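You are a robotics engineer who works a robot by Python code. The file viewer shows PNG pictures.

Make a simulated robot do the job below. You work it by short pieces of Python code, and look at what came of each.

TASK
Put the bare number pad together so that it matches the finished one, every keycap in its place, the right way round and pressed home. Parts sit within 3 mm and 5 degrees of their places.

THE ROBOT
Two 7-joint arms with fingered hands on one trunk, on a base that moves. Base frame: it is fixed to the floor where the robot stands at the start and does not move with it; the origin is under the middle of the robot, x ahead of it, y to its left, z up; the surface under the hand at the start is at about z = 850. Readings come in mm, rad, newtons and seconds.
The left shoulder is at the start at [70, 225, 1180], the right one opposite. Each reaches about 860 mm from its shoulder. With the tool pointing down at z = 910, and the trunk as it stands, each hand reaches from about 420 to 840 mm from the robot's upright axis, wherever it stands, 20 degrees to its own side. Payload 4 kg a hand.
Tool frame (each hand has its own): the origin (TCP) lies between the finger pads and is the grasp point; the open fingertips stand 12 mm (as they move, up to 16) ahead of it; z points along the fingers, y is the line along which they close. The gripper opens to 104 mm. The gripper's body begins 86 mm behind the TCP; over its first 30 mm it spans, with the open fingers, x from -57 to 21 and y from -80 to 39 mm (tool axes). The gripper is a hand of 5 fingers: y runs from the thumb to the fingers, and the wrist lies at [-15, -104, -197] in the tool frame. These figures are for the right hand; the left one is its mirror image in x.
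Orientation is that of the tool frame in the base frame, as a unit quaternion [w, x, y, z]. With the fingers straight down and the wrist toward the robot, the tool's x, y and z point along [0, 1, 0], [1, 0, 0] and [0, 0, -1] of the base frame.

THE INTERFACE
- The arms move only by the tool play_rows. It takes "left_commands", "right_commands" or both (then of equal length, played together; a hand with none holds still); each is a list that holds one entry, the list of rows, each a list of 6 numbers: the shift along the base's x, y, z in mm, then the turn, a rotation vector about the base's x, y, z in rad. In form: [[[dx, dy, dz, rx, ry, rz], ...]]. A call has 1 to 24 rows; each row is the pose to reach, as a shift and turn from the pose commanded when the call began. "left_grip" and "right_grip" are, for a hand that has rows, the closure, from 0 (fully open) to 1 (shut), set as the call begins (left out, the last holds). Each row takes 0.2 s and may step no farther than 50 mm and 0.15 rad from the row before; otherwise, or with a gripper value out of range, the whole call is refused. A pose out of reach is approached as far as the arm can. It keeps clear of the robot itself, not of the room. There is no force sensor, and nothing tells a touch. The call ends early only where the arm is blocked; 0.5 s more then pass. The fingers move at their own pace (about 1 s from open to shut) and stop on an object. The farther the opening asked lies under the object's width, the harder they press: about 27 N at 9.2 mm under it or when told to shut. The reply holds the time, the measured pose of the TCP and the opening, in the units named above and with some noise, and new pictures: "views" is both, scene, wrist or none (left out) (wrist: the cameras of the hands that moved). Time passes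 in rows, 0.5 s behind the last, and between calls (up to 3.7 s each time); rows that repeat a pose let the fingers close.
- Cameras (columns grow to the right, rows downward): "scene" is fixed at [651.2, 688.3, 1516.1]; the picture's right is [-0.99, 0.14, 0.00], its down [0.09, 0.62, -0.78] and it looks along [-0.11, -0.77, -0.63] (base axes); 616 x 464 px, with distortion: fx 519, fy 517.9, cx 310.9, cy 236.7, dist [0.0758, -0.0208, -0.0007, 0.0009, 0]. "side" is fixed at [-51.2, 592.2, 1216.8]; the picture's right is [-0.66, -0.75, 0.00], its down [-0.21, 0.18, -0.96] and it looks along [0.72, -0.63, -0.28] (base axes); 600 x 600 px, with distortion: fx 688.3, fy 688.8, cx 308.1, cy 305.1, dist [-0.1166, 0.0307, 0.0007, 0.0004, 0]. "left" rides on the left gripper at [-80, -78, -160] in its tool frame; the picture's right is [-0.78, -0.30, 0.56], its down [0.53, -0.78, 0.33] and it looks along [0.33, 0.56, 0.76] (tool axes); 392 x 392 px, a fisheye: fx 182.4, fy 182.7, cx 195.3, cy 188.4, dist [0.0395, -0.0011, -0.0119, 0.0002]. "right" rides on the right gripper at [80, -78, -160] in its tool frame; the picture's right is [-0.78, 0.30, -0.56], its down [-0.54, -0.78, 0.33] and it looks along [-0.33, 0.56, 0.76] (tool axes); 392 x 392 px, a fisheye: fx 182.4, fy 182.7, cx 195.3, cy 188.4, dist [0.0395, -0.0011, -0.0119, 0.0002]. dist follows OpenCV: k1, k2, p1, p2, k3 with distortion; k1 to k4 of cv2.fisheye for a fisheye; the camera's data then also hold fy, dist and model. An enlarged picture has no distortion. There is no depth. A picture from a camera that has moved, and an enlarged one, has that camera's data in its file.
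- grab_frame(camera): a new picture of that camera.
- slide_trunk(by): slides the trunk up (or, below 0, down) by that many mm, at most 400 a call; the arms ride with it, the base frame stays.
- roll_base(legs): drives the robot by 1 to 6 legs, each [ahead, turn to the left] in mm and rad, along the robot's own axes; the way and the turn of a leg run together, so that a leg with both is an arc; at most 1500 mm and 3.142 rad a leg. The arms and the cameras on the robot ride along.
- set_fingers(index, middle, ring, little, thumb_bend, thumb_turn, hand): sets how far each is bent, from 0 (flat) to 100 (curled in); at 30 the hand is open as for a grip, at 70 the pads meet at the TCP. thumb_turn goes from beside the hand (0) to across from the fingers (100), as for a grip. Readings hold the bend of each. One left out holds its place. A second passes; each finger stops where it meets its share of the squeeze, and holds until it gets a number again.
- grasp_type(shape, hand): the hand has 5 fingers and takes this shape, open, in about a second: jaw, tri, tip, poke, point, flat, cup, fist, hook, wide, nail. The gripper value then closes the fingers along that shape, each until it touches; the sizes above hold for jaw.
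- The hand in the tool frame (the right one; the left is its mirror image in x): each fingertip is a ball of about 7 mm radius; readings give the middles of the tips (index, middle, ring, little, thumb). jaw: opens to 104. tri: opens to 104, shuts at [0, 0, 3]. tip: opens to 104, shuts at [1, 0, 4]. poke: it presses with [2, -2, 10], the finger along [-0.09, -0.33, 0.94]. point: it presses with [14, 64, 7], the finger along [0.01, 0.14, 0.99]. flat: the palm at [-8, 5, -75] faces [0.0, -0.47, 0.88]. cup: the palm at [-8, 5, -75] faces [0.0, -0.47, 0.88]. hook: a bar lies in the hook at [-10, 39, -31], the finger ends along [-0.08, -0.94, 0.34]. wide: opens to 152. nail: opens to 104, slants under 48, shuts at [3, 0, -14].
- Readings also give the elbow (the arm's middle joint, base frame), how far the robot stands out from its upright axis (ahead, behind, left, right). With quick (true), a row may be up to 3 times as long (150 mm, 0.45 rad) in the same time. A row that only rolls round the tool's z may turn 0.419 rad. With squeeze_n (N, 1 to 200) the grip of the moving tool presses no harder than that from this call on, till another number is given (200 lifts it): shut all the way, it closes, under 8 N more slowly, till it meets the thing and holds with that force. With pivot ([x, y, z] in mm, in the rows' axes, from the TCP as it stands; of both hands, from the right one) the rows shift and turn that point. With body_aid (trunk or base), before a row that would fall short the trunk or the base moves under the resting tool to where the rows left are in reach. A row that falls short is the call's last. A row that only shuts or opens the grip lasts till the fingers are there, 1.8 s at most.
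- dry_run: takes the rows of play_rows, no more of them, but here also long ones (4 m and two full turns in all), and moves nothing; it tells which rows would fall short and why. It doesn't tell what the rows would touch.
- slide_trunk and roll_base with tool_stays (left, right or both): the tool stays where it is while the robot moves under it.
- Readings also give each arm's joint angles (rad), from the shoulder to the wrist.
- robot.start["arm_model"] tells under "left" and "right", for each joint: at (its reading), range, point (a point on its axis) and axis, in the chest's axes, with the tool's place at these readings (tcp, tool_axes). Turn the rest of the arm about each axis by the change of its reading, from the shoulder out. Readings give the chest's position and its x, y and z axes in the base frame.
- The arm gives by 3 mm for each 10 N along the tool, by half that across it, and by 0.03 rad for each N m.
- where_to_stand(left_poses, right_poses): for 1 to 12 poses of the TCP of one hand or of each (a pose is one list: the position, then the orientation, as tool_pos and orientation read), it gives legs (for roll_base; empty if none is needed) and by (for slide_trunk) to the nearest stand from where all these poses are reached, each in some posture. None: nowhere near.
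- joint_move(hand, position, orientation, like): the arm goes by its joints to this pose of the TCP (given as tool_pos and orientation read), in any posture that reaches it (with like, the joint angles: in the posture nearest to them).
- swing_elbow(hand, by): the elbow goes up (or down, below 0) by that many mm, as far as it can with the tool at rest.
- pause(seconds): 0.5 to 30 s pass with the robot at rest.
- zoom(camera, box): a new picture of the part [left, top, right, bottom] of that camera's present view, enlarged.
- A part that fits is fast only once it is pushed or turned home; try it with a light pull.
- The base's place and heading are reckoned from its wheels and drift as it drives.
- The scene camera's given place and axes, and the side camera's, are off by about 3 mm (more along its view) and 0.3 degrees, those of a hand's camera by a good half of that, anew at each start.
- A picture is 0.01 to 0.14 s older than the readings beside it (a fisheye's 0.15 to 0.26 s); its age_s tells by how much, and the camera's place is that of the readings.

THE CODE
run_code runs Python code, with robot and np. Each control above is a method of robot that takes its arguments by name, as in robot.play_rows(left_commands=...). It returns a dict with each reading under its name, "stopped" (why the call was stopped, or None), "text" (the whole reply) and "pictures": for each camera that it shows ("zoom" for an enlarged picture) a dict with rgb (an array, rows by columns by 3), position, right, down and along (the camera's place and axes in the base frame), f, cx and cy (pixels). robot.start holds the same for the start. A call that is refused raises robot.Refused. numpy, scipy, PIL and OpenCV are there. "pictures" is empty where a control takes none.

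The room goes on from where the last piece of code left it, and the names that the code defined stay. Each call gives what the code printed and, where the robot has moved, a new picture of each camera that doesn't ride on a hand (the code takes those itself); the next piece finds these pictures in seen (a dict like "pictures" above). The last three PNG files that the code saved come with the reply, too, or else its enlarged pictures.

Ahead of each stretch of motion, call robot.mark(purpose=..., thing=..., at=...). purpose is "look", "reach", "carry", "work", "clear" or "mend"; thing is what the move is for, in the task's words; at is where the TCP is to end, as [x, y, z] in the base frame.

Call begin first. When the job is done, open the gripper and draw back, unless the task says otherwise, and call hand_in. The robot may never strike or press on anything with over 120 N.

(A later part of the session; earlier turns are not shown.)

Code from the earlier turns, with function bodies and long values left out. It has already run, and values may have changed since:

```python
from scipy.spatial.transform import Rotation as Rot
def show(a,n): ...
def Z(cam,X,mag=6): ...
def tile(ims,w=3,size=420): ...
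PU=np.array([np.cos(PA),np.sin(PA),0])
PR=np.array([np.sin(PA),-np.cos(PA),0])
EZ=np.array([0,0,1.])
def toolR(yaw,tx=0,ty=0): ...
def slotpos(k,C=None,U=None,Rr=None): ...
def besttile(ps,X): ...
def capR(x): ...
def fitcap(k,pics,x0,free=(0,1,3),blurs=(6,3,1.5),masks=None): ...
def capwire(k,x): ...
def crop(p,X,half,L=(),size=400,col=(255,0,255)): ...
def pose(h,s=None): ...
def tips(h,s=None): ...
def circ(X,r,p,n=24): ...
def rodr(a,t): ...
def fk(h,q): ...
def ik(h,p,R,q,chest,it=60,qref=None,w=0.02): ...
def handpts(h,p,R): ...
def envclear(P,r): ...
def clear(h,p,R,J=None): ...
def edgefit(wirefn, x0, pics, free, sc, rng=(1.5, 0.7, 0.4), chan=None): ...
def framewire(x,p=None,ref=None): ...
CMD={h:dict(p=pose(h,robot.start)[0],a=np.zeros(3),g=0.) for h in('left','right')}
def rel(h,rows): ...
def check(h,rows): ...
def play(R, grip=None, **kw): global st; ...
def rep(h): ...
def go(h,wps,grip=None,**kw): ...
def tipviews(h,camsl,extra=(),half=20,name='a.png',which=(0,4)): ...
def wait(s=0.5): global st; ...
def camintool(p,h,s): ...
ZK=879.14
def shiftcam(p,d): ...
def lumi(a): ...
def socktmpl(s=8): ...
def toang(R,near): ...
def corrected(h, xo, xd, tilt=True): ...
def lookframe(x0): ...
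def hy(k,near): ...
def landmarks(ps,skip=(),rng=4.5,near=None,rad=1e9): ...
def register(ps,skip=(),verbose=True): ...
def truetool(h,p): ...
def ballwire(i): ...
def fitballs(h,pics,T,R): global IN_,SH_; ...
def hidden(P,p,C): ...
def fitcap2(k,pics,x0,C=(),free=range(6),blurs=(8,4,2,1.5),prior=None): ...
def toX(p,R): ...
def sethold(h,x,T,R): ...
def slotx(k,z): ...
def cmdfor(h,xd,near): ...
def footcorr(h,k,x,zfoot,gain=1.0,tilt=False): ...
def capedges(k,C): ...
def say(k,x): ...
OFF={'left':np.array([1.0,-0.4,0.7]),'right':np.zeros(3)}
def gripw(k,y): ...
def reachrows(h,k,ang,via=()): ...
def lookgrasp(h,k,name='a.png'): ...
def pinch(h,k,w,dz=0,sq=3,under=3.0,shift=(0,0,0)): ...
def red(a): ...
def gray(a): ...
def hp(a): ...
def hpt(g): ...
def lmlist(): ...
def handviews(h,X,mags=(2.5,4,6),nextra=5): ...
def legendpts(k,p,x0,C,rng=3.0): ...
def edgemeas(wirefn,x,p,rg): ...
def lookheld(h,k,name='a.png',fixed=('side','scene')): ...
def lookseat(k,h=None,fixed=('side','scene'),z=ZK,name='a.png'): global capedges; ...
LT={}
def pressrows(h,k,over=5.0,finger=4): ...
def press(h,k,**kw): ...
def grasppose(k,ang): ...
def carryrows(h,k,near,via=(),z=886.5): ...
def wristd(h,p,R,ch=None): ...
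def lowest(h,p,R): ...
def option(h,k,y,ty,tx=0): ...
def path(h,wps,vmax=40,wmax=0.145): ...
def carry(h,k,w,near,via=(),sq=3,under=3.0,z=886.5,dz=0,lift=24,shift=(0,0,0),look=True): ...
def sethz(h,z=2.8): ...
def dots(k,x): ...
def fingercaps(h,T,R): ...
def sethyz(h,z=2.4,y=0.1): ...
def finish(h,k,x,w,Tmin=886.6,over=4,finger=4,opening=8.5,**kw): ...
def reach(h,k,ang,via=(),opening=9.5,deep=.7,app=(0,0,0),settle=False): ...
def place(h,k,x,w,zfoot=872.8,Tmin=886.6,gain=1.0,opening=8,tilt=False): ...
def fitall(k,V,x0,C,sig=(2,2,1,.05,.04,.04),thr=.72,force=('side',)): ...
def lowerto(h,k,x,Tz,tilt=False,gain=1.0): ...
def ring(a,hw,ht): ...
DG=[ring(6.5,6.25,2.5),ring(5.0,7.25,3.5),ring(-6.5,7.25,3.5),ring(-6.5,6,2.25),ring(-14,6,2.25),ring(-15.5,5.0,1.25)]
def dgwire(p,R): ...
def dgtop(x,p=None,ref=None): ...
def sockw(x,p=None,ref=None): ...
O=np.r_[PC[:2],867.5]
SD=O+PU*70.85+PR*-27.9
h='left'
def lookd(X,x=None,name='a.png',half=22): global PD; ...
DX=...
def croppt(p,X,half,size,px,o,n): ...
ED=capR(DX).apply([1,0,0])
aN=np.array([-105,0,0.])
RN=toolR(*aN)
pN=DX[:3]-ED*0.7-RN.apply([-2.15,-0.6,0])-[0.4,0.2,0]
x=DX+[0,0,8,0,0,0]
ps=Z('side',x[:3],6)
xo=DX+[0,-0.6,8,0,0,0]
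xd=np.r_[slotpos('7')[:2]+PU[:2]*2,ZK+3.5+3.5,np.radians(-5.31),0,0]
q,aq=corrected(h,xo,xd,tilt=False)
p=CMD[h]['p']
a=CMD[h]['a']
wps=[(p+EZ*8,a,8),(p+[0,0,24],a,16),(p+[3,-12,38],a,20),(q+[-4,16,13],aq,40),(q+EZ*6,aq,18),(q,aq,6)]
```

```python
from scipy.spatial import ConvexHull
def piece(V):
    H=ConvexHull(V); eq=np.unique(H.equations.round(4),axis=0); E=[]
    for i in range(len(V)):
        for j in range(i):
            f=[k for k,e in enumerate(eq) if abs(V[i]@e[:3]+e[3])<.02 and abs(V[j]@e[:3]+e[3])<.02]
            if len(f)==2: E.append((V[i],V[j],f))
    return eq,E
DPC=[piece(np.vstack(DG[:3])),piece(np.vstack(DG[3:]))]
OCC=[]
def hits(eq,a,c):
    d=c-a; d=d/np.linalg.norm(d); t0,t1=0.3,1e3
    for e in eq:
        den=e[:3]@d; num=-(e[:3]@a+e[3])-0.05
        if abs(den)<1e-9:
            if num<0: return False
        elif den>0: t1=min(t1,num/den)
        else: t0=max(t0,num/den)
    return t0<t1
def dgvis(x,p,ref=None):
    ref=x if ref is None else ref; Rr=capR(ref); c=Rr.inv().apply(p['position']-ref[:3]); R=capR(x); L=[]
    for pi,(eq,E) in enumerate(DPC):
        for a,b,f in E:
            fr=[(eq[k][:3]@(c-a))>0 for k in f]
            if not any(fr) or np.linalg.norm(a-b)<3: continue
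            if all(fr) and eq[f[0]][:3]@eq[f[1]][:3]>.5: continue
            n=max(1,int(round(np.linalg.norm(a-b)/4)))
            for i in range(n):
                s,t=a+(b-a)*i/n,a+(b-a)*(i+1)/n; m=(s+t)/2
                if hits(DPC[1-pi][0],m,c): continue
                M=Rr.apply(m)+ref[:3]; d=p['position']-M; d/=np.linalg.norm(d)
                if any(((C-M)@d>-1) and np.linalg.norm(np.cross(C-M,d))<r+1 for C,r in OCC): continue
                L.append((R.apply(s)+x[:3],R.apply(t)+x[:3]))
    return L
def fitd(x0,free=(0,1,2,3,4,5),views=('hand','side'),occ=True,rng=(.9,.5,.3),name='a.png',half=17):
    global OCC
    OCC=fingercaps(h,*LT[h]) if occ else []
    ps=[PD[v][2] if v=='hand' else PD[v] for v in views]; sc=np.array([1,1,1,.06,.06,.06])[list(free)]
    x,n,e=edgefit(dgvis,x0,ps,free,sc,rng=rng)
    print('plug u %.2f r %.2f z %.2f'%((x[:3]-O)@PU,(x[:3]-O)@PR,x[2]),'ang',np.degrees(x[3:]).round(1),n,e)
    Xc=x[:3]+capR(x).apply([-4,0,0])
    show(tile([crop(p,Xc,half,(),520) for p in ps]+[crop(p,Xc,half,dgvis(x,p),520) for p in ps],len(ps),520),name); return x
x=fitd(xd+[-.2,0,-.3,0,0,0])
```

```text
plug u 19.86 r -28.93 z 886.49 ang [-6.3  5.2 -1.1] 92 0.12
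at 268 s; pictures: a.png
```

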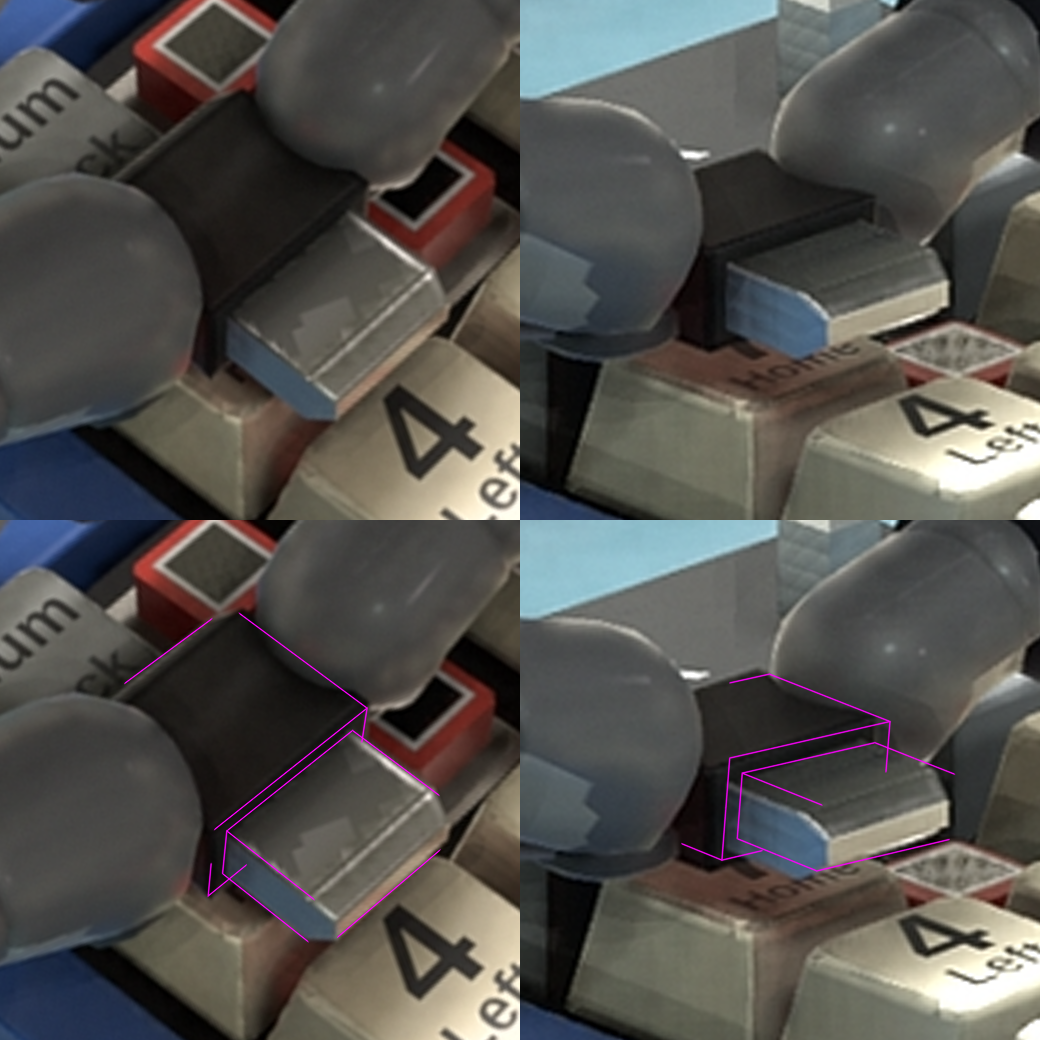

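```python
DG[5]=DG[5]*[1,1.2,1]; DPC=[piece(np.vstack(DG[:3])),piece(np.vstack(DG[3:]))]
x=fitd(xd+[-.6,0,-.2,0,0,0],free=(0,1,2,3))
p=CMD[h]['p']+PU*(21-(x[:3]-O)@PU)+PR*(-28.5-(x[:3]-O)@PR)-EZ*(x[2]-(ZK+3.5)+0.2); print(p-CMD[h]['p'])
assert np.linalg.norm(p-CMD[h]['p'])<5
go(h,[(p,None,2)])
go(h,[(p,None)],grip=24)
xs=np.r_[xd[:2],ZK+3.5,xd[3:]]
ps=Z('side',xs[:3],6); show(tile([crop(ps,xs[:3],22,(),520),crop(ps,xs[:3],22,dgwire(xs[:3],capR(xs)),520)],2,520),'b.png')
```

```text
plug u 20.03 r -28.57 z 886.08 ang [-6.6  0.   0. ] 100 0.1
[ 0.9633742  -0.15890326 -3.6386927 ]
left t 268.8 [495.7 -50.9 871.2] err [-0.5  1.2 -0. ] [-0.11  0.01 -0.09] w 10.9 idx [ -4.6  12.2 -13.8] th [ -3.3 -14.3 -16.5]
left t 270.3 [495.8 -50.7 871.2] err [-0.4  1.4 -0. ] [-0.11  0.01 -0.09] w 24.6 idx [ -2.4  20.1 -12.5] th [ -3.2 -19.8 -15.1]
at 270 s; pictures: scene, side, a.png, b.png
```

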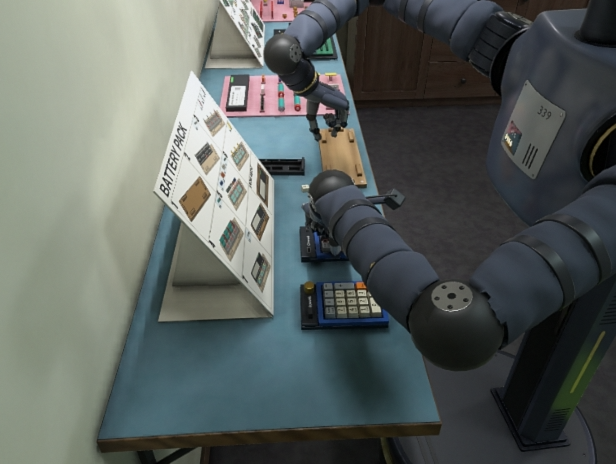

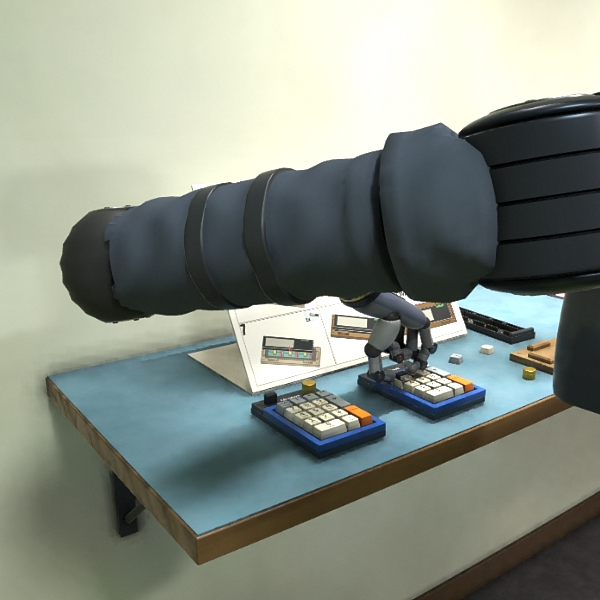

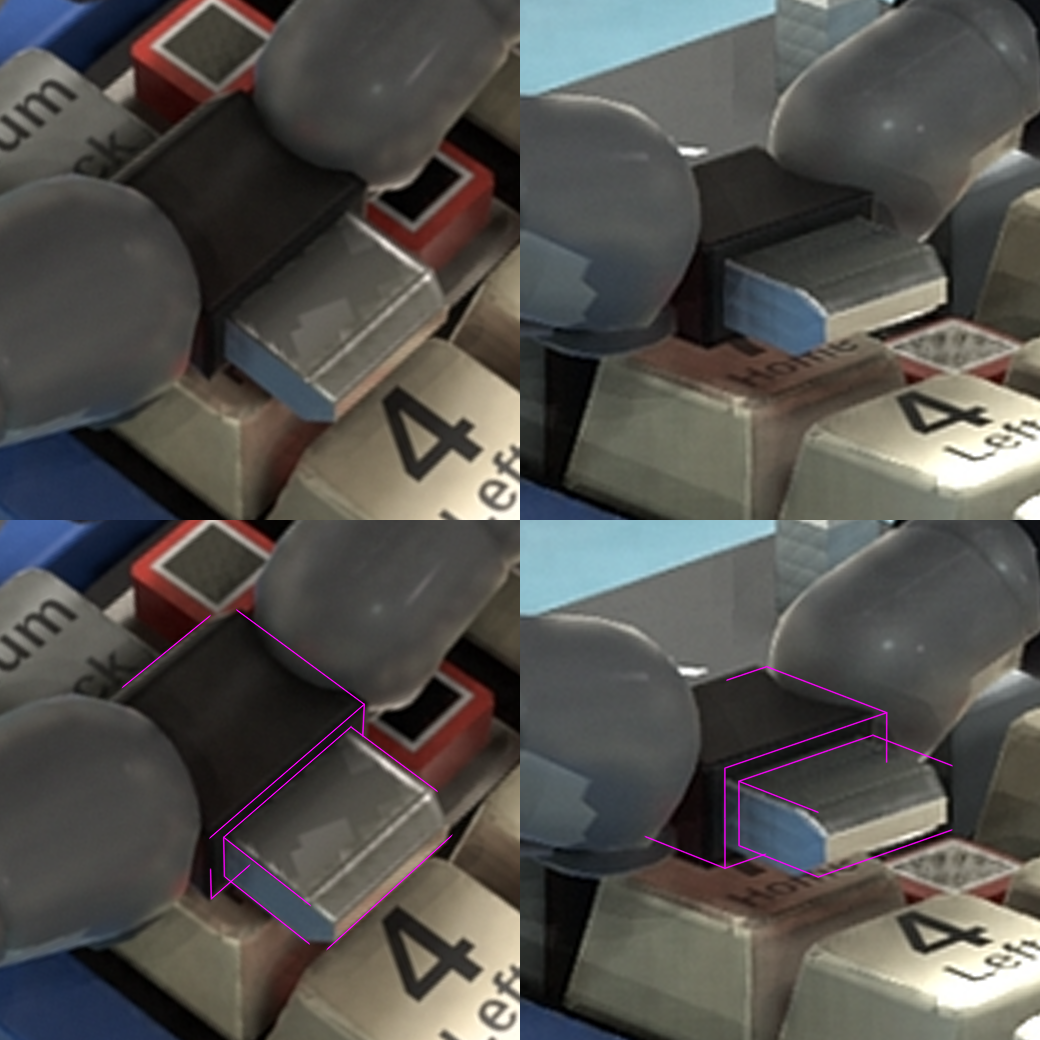

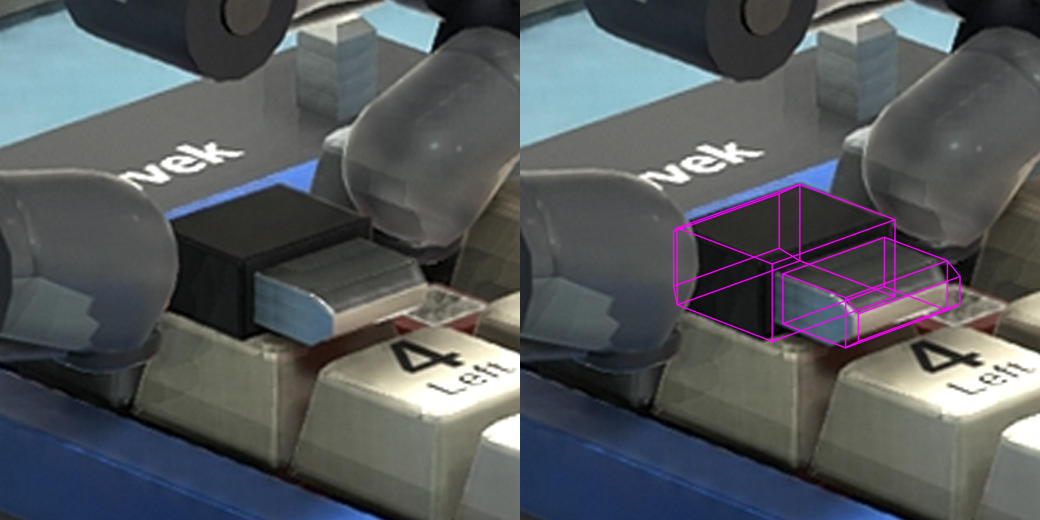

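```python
aP=np.array([-96,0,-38.]); RP=toolR(*aP)
BM=np.r_[xs[:2],884.6]+PU*1.8+PR*-0.3
TP=BM-RP.apply([0,-0.3,3.4]); OFF[h]=np.array([0.7,-0.1,1.6]); pG=TP-OFF[h]; print(pG)
p=CMD[h]['p']
robot.mark(purpose='reach',thing='USB plug',at=pG.round().tolist())
wps=[(p+EZ*10,None,10),(pG+EZ*14,aP)]
assert check(h,path(h,wps+[(pG,aP)]))
go(h,wps)
st=robot.grasp_type(shape='tip',hand=h); CMD[h]['g']=104
go(h,[(pG+EZ*13,None,.5),(pG+EZ*3,None,4)],grip=23,squeeze_n=3); wait()
T,R,B=lookd(xs[:3],xs,half=22); rep(h)
print([( ((b-O)@PU).round(1),((b-O)@PR).round(1),b[2].round(1)) for b in B])
```

```text
[497.53352471 -51.79000148 885.67923656]
rows 7 sign 20 wall 169 every row is in reach
left t 272.0 [499.  -52.  901.2] err [ 1.5 -0.2  1.5] [-0.06 -0.15  0.2 ] w 24.6 idx [ -2.4  20.1 -12.5] th [ -3.2 -19.8 -15.1]
left t 275.6 [497.  -50.1 887.8] err [-0.5  1.7 -0.9] [-0.03 -0.15 -0.05] w 22.7 idx [-0.4 17.8  4.4] th [ -0.2 -18.    2.7]
reg n 9 [-0.57 -1.45 -0.97] [-0.05  0.07 -0.03] rms 0.04
true TCP [498.03 -51.93 890.46] off [ 0.49 -0.14  1.78] rot [-0.08 -0.23  0.19]
left t 276.1 [497.  -50.2 888. ] err [-0.5  1.6 -0.7] [-0.07 -0.26  0.2 ] w 22.7 idx [-0.4 17.8  4.4] th [ -0.2 -18.    2.7]
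[(np.float64(21.5), np.float64(-10.6), np.float64(887.2)), (np.float64(23.0), np.float64(-46.4), np.float64(888.4))]
at 276 s; pictures: scene, side, a.png
```

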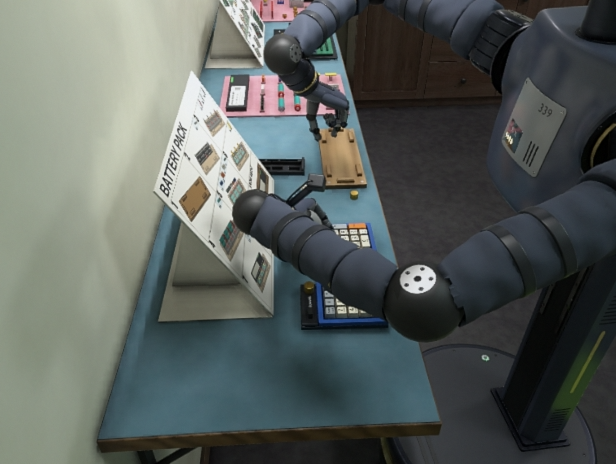

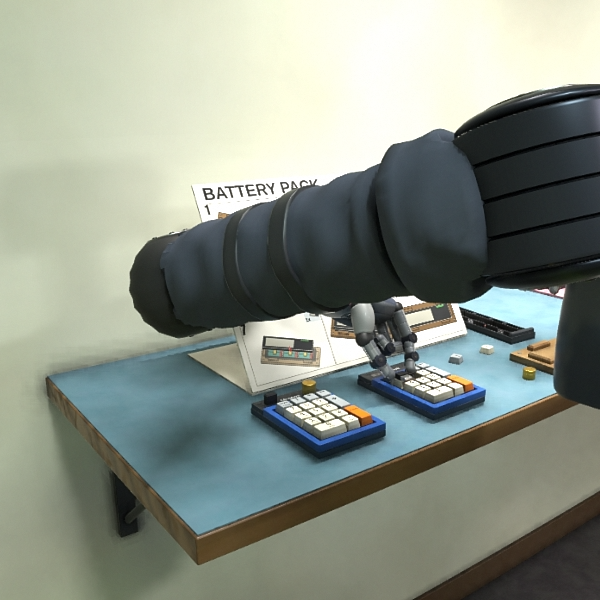

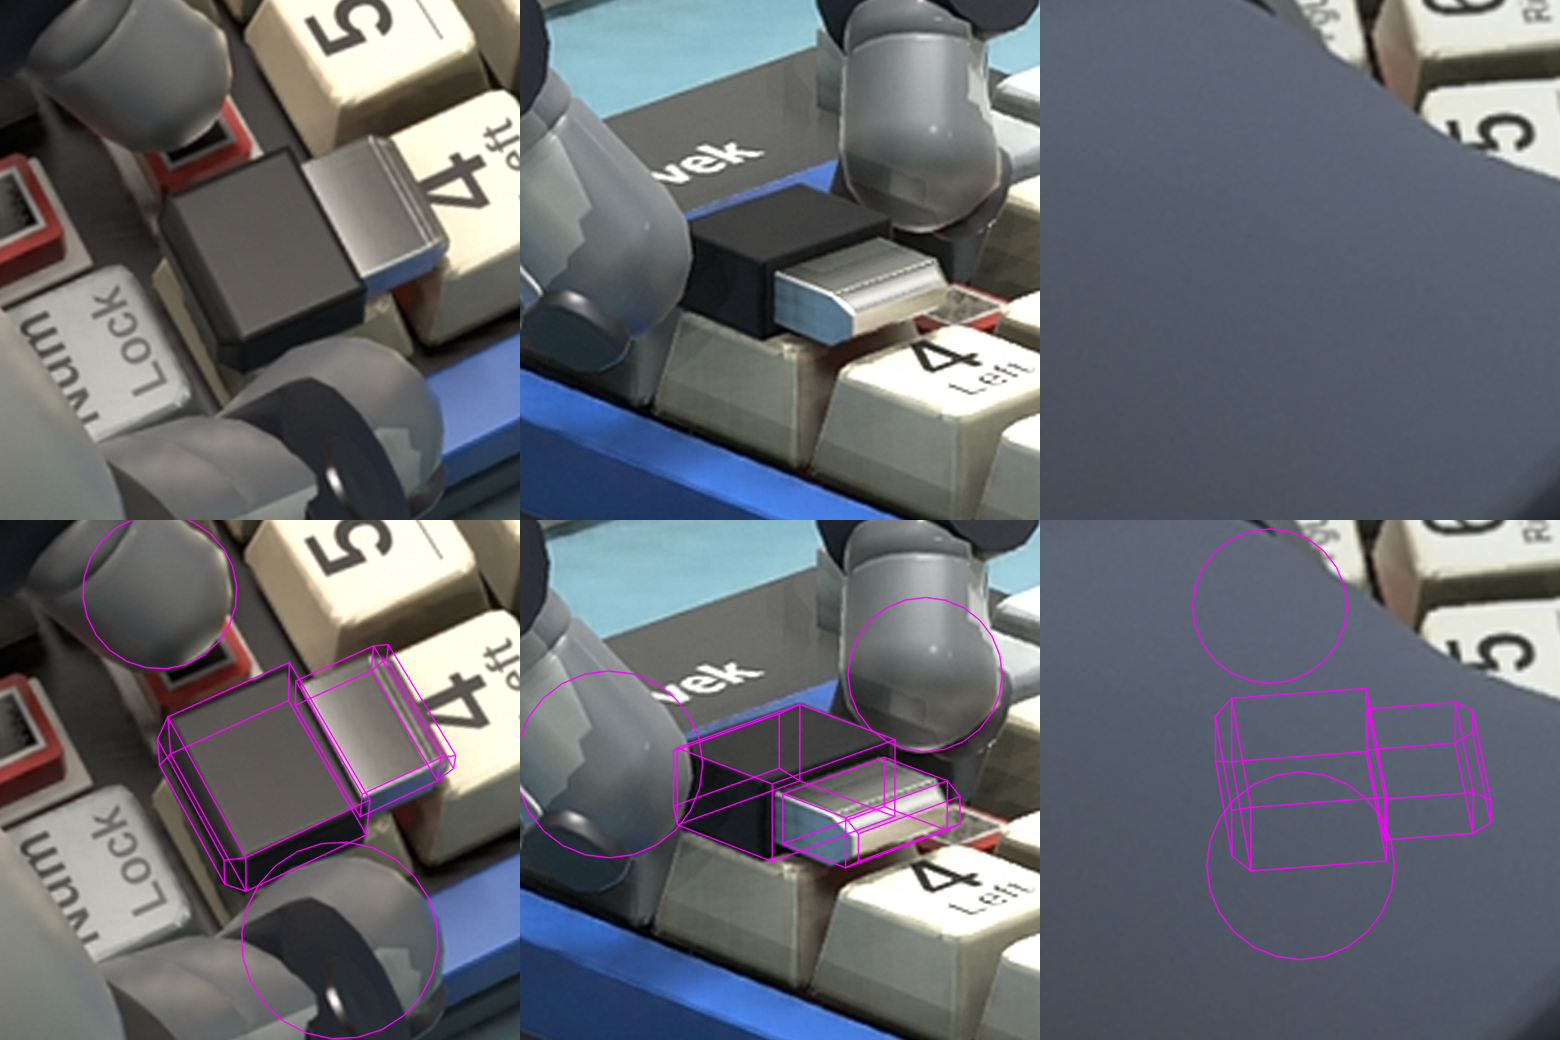

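```python
xs=fitd(xs+[.2,.3,0,0,0,0],free=(0,1,3),name='b.png')
p=CMD[h]['p']+PU*0.5-EZ*3.3+PR*-0.2
go(h,[(p,None,3.3)])
go(h,[(p,None)],grip=9,squeeze_n=3); wait(); rep(h)
T,R,B=lookd(xs[:3],xs,half=22)
```

```text
plug u 21.46 r -28.60 z 882.64 ang [-7.4  0.   0. ] 110 0.12
left t 276.8 [498.3 -51.  885.5] err [0.3 0.6 0.1] [-0.08 -0.36  0.2 ] w 22.7 idx [-0.4 17.8  4.4] th [ -0.2 -18.    2.7]
left t 277.9 [498.2 -50.9 885.6] err [0.2 0.7 0.2] [-0.08 -0.36  0.2 ] w 10.8 idx [-0.9 12.5  3.6] th [  0.6 -13.4   2.7]
left t 278.4 [498.3 -50.9 885.6] err [0.3 0.7 0.2] [-0.08 -0.36  0.2 ] w 10.8 idx [-0.9 12.5  3.6] th [  0.6 -13.4   2.7]
reg n 9 [-1.21 -1.43 -0.57] [-0.05 -0.09 -0.08] rms 0.02
true TCP [498.44 -51.17 886.71] off [0.39 0.46 1.33] rot [-0.12 -0.37  0.23]
at 278 s; pictures: scene, side, b.png, a.png
```

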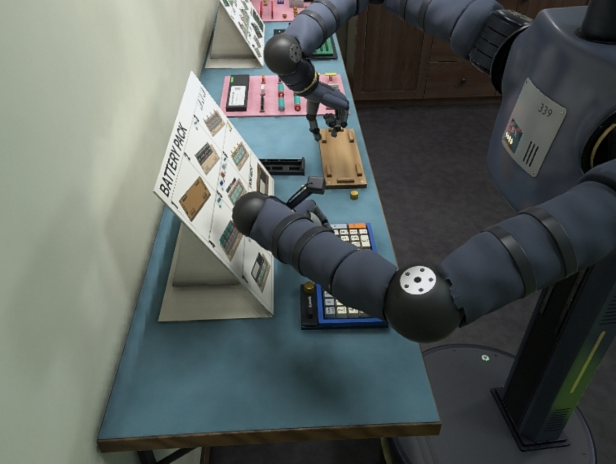

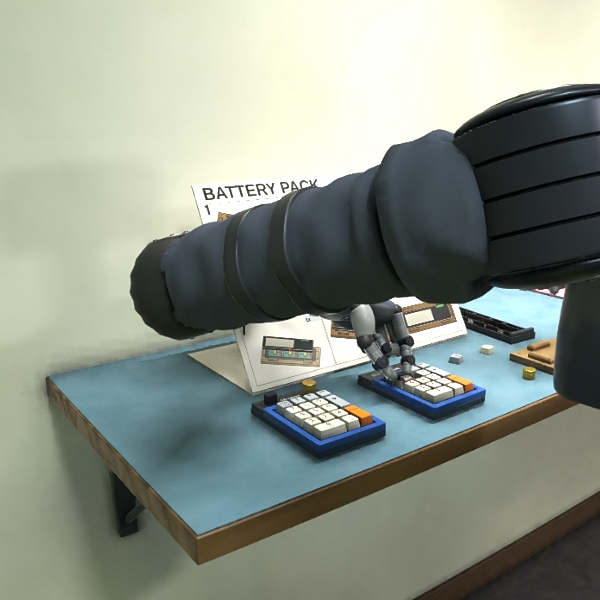

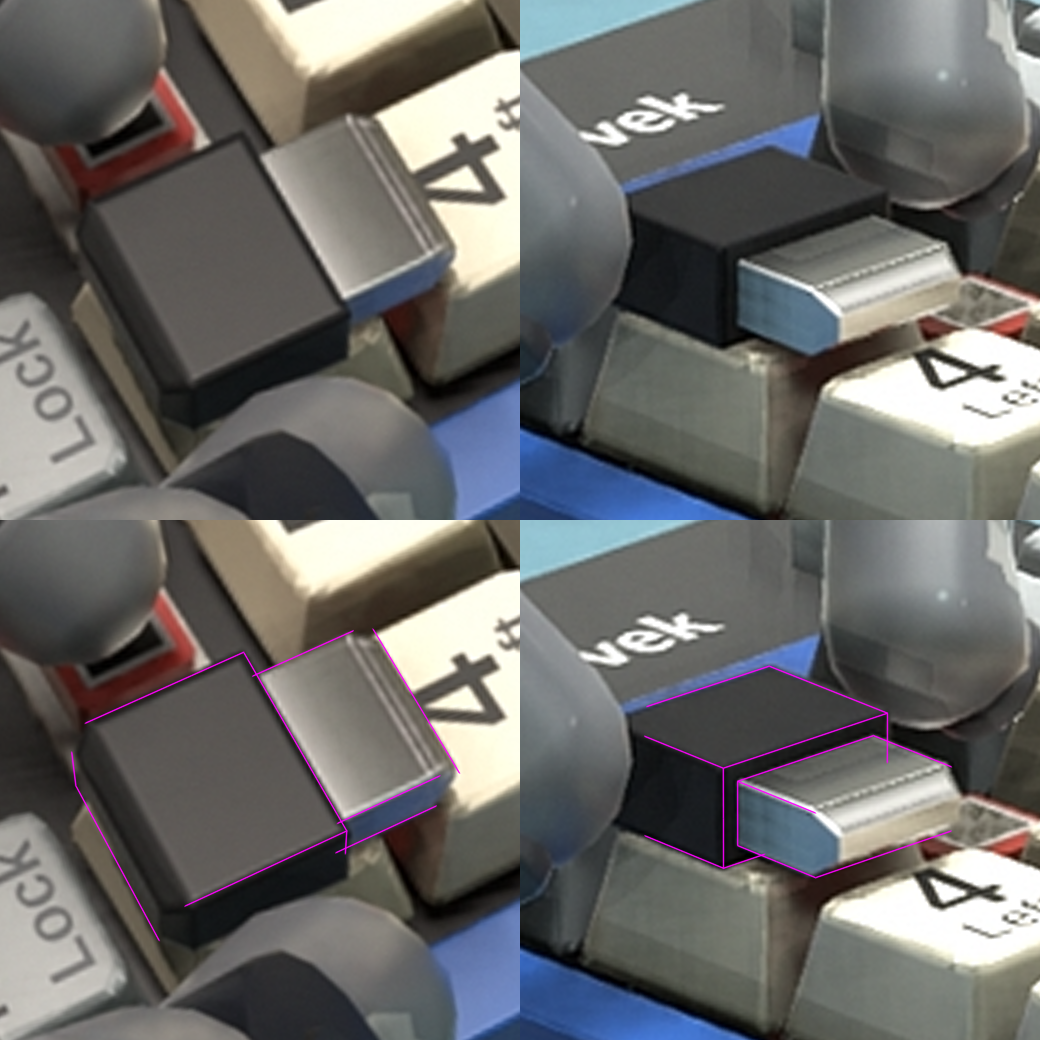

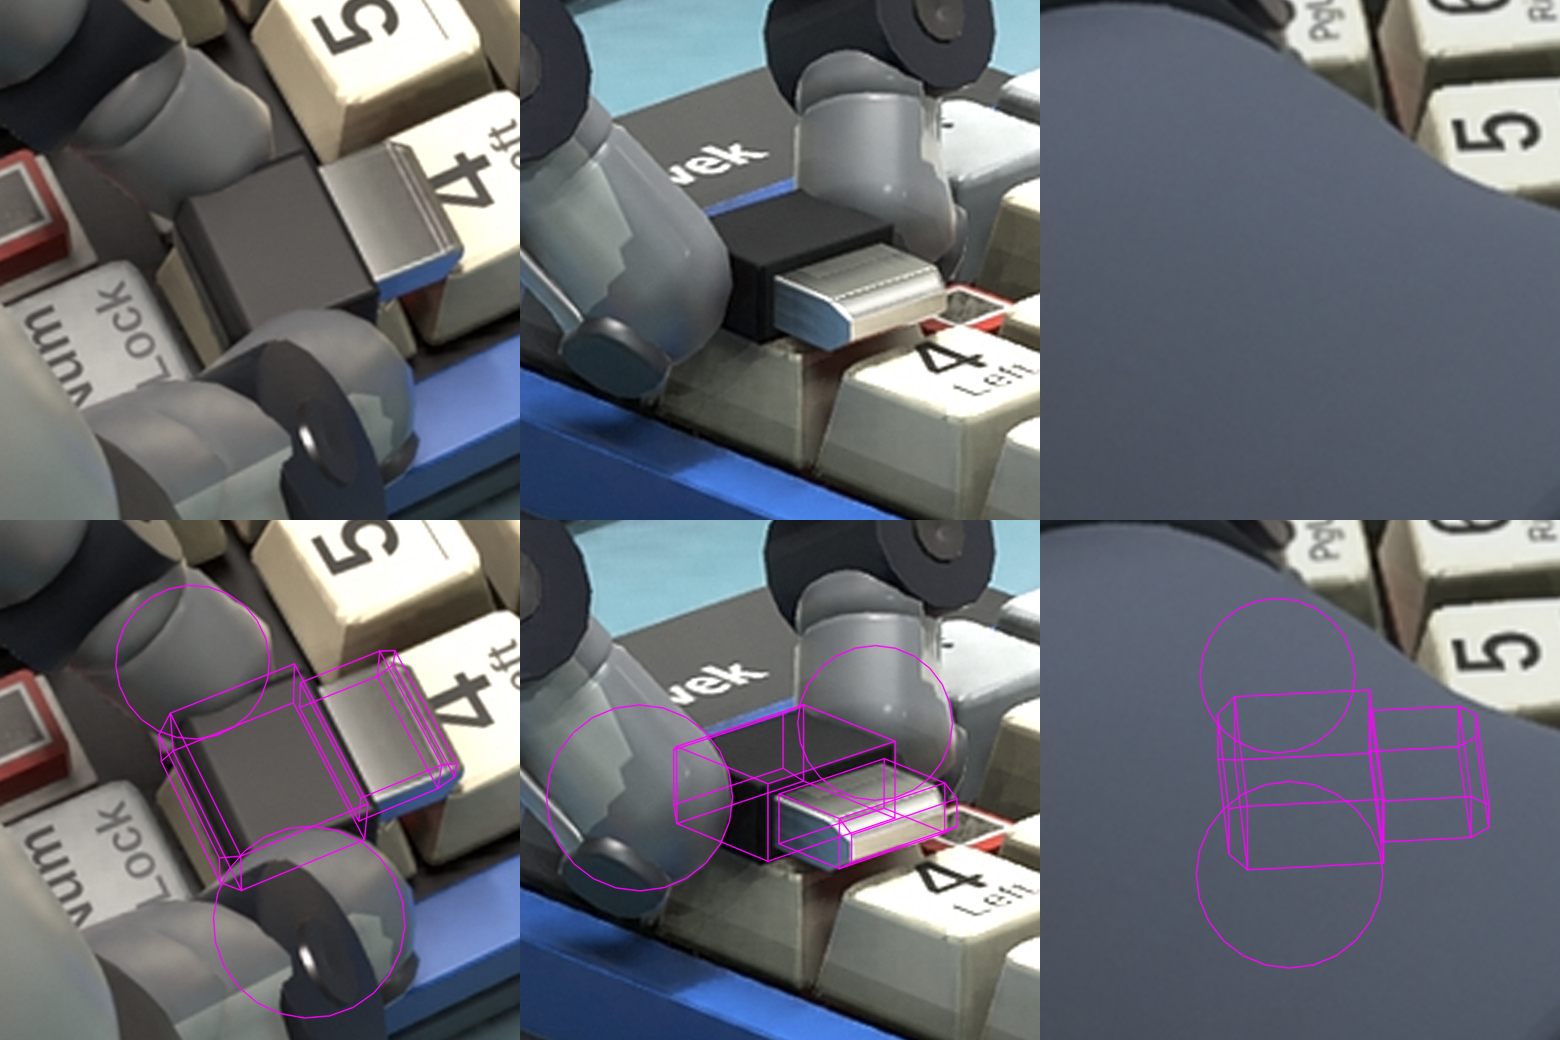

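```python
xh=fitd(xs+[-.5,.1,0,0,0,0],name='b.png')
xh2=fitd(xs+[-.5,.1,0,0,0,0],free=(0,1,3),name='a.png')
RUP=Rot.from_euler('y',-90,degrees=True); print(RUP.apply([1,0,0]))
def upright(xh,zc):
    Rd=Rot.from_euler('z',np.radians(-5.31))*RUP; dR=Rd*capR(xh).inv(); c=np.r_[SD[:2],zc]
    return c+dR.apply(CMD[h]['p']-xh[:3]),toang(dR*CMD[h]['R'],-95)
q,aq=upright(xh2,867.5+15.5+3.5); print(q,aq)
p=CMD[h]['p']; a=CMD[h]['a']
wps=[(p+EZ*8,a,8),(p+EZ*22+PU*6,a+(aq-a)*.2,20),(q+EZ*18-PU*4,a+(aq-a)*.85),(q+EZ*6,aq,10),(q,aq,6)]
rows=path(h,wps); check(h,rows)
# lowest point of the plug along the way
rel_p=CMD[h]['R'].inv().apply(np.vstack([capR(xh2).apply(g)+xh2[:3] for g in DG])-CMD[h]['p'])
for pp,aa in rows:
    P=toolR(*aa).apply(rel_p)+pp; i=P[:,2].argmin(); Ph,r=handpts(h,pp,toolR(*aa)); print(aa.round(0),'plug low z %.1f u %.1f'%(P[i,2],(P[i]-O)@PU),'cam',Ph[23].round(0),'low',round(pp[2]+lowest(h,pp,toolR(*aa)),1))
```

```text
plug u 20.85 r -29.64 z 882.82 ang [-8.  -0.1 -0.1] 98 0.1
plug u 20.89 r -29.60 z 882.64 ang [-7.4  0.   0. ] 97 0.14
[2.22044605e-16 0.00000000e+00 1.00000000e+00]
[541.1472842  -57.20292556 890.32229367] [-95.31        -1.44010858  52.        ]
rows 15 sign 24 wall 168 every row is in reach
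[-96.   0. -38.] plug low z 887.1 u 25.6 cam [ 546.   31. 1081.] low 887.2
[-96.  -0. -32.] plug low z 890.8 u 16.8 cam [ 528.   33. 1089.] low 898.0
[-96.  -0. -26.] plug low z 894.1 u 12.1 cam [ 510.   35. 1094.] low 908.5
[-96.  -0. -20.] plug low z 897.1 u 15.1 cam [ 492.   37. 1098.] low 917.1
[-96.  -0. -13.] plug low z 895.3 u 20.7 cam [ 472.   40. 1093.] low 921.8
[-96.  -1.  -5.] plug low z 893.8 u 26.6 cam [ 453.   42. 1086.] low 923.7
[-96.  -1.   2.] plug low z 892.2 u 30.8 cam [ 435.   44. 1076.] low 925.1
[-96.  -1.   9.] plug low z 890.9 u 37.1 cam [ 418.   45. 1063.] low 926.1
[-96.  -1.  17.] plug low z 889.9 u 43.5 cam [ 404.   46. 1047.] low 926.6
[-96.  -1.  24.] plug low z 889.1 u 50.1 cam [ 391.   47. 1029.] low 926.7
[-95.  -1.  31.] plug low z 888.7 u 56.7 cam [ 380.   48. 1010.] low 925.7
[-95.  -1.  38.] plug low z 888.6 u 63.4 cam [373.  48. 988.] low 922.5
[-95.  -1.  45.] plug low z 882.7 u 67.8 cam [366.  48. 961.] low 913.1
[-95.  -1.  52.] plug low z 877.0 u 69.6 cam [362.  48. 933.] low 903.4
[-95.  -1.  52.] plug low z 871.0 u 69.6 cam [362.  48. 927.] low 897.4
at 278 s; pictures: scene, side, b.png, a.png
```

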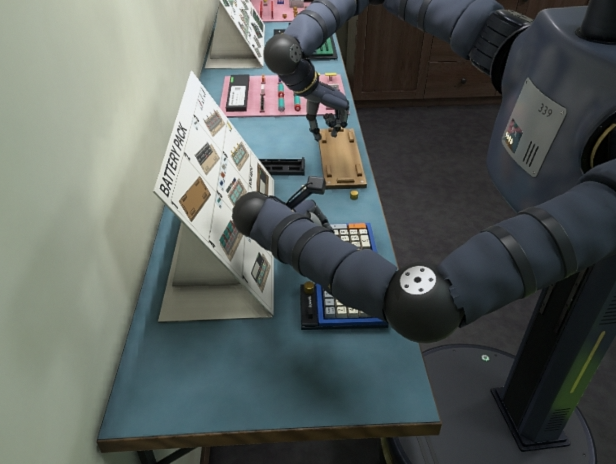

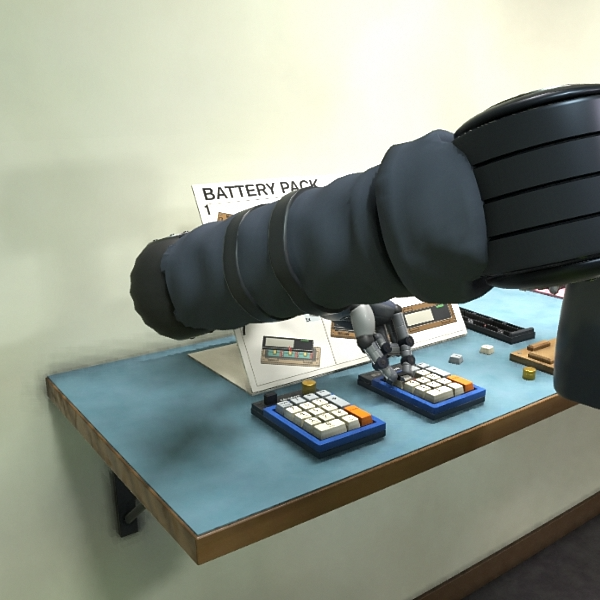

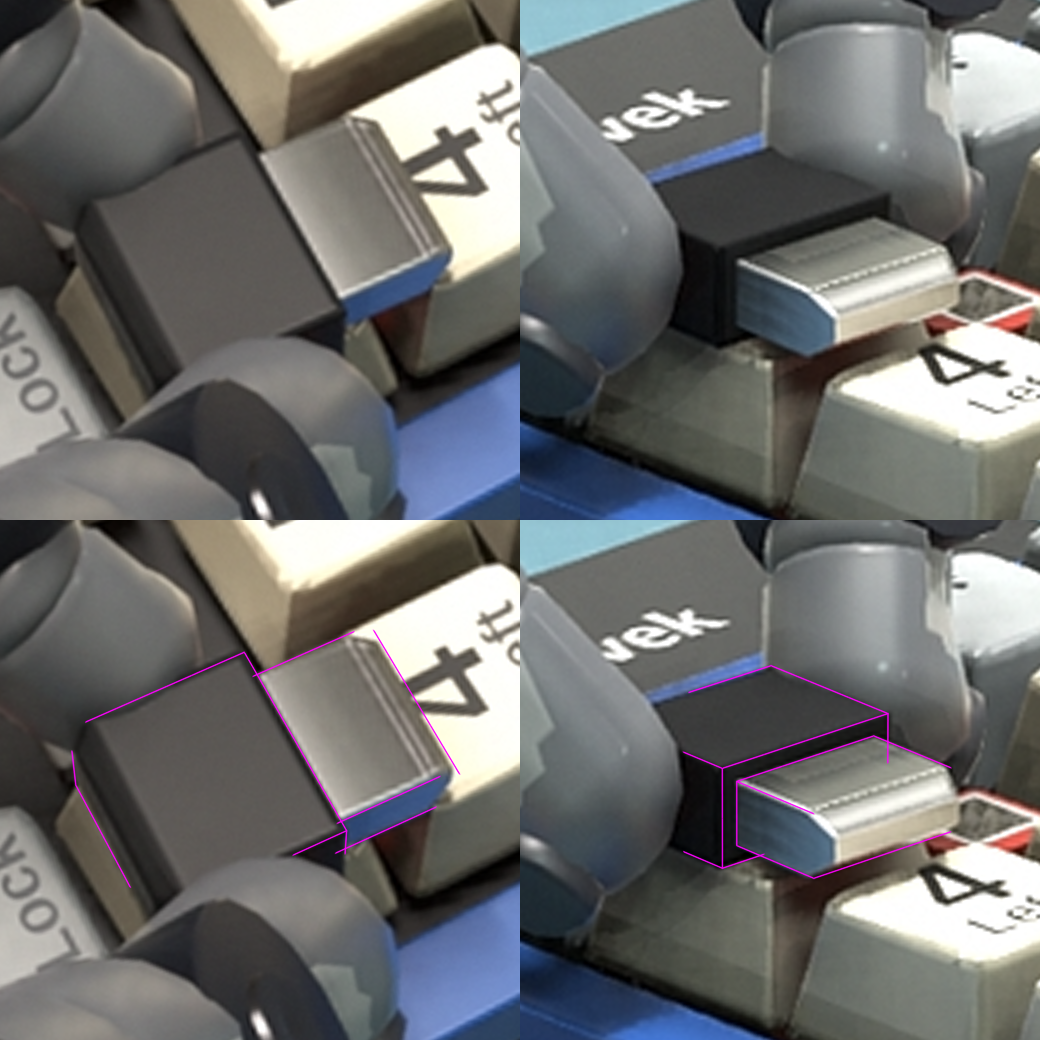

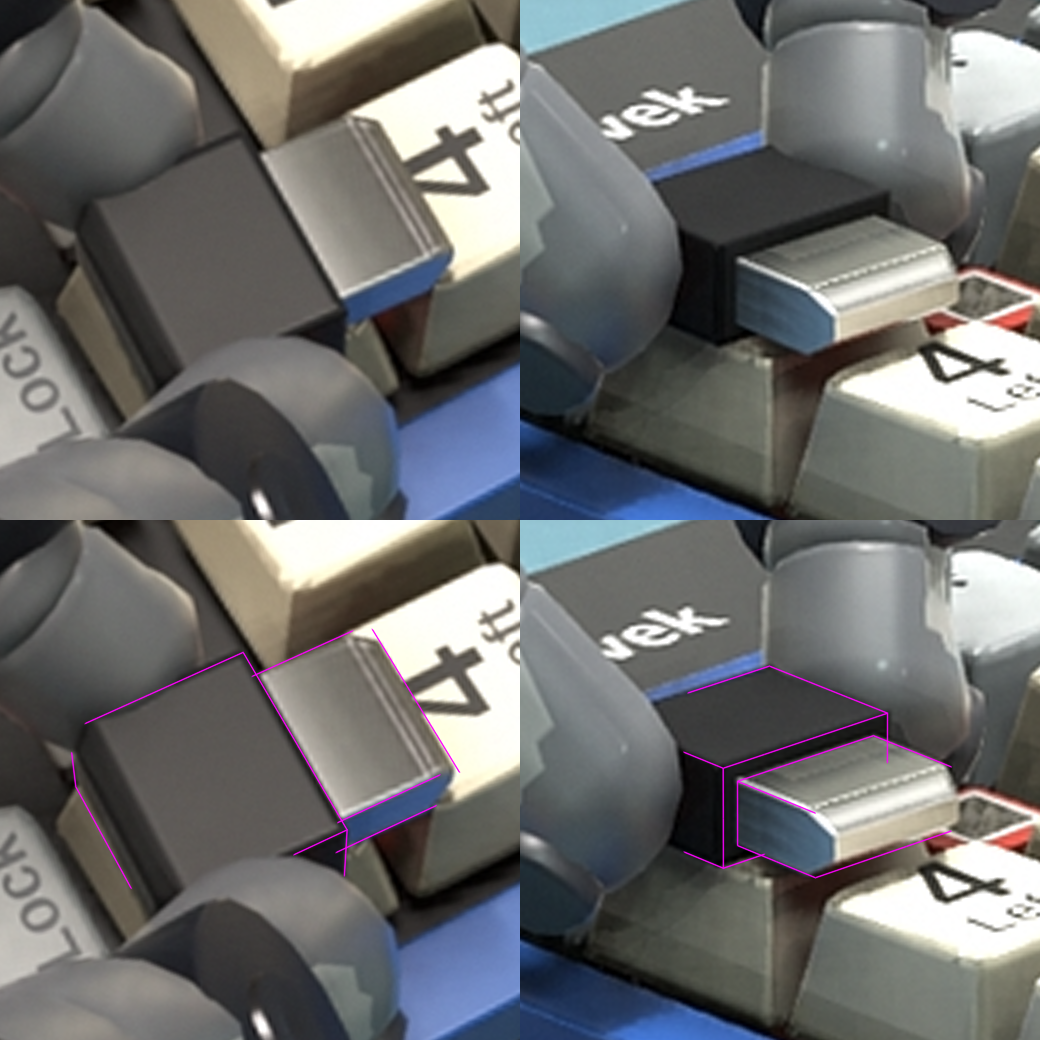

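```python
DG[5][:,1]=np.sign(DG[5][:,1])*5.2
DGflat=[g.copy() for g in DG]
DG=[RUP.apply(g) for g in DG]; DPC=[piece(np.vstack(DG[:3])),piece(np.vstack(DG[3:]))]
robot.mark(purpose='carry',thing='USB plug',at=(q-EZ*10).round().tolist())
go(h,wps); wait()
xu=np.r_[SD[:2],867.5+15.5+3.5,np.radians(-5.31),0,0]
T,R,B=lookd(xu[:3]-EZ*6,xu,half=22); rep(h)
```

```text
left t 281.9 [541.9 -55.9 890. ] err [ 0.8  1.3 -0.3] [-0.31 -0.05 -0.  ] w 10.8 idx [-0.9 12.5  3.6] th [ -0.5 -13.6   2.9]
reg n 7 [ 0.92 -1.78  1.14] [0.01 0.04 0.02] rms 0.02
true TCP [541.38 -56.85 891.1 ] off [0.23 0.35 0.77] rot [-0.41 -0.09  0.01]
left t 282.4 [541.8 -55.9 890. ] err [ 0.7  1.3 -0.3] [-0.31 -0.05 -0.  ] w 10.8 idx [-0.9 12.5  3.6] th [ -0.5 -13.6   2.9]
at 282 s; pictures: scene, side, a.png
```

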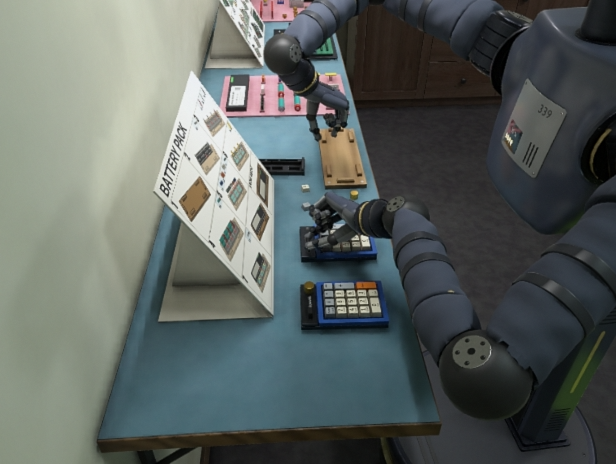

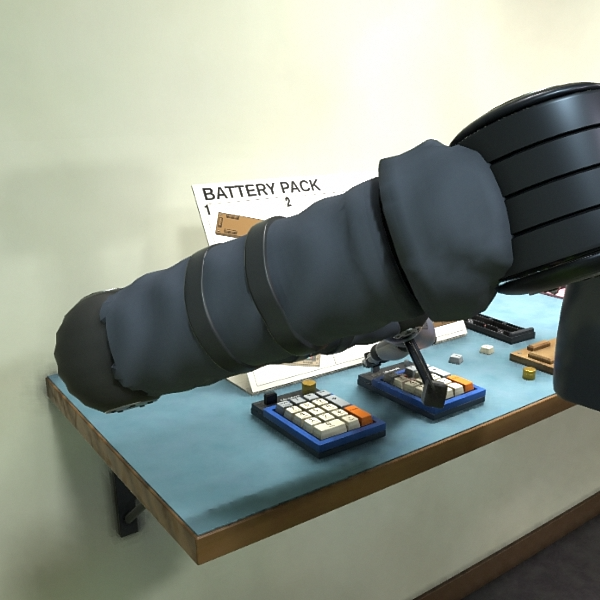

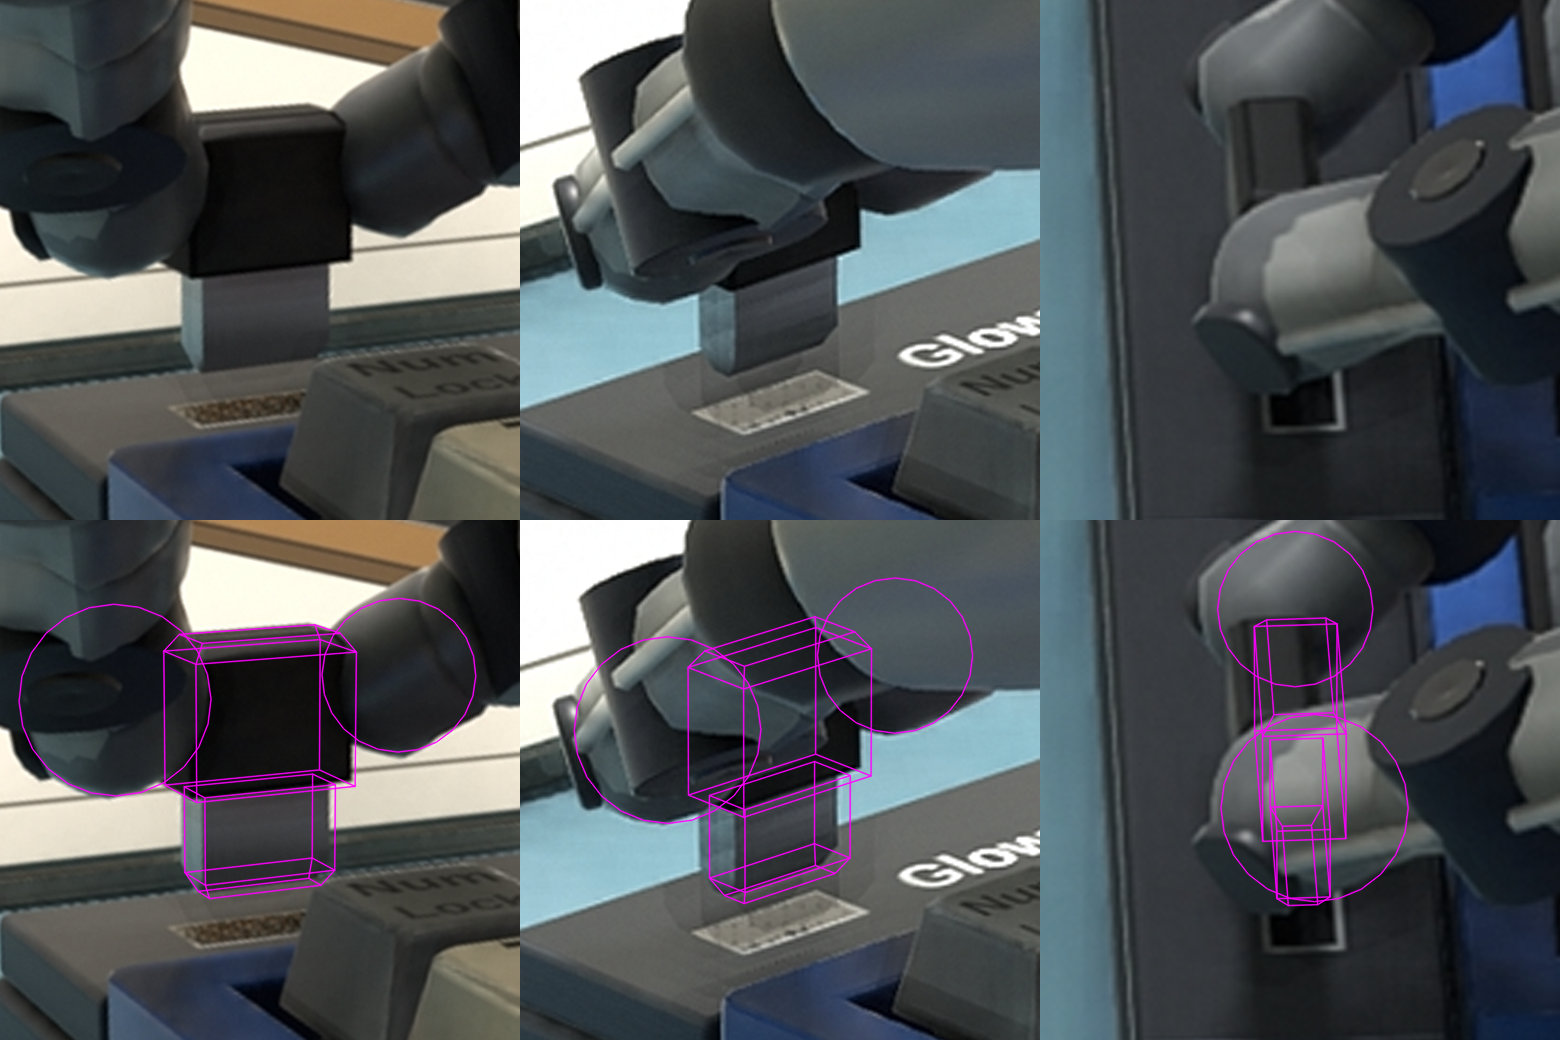

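```python
x0=xu.copy(); x0[:3]+=PU*2.0+PR*0.1
xo=fitd(x0,views=('hand','side','scene'),rng=(.8,.5,.3))
tip=xo[:3]+capR(xo).apply([0,0,-15.5]); print('tip u %.2f r %.2f z %.2f'%((tip-O)@PU,(tip-O)@PR,tip[2]))
```

```text
plug u 72.89 r -27.41 z 886.36 ang [-4.5 -0.8 -1.1] 79 0.06
tip u 73.20 r -27.21 z 870.87
at 282 s; pictures: a.png
```

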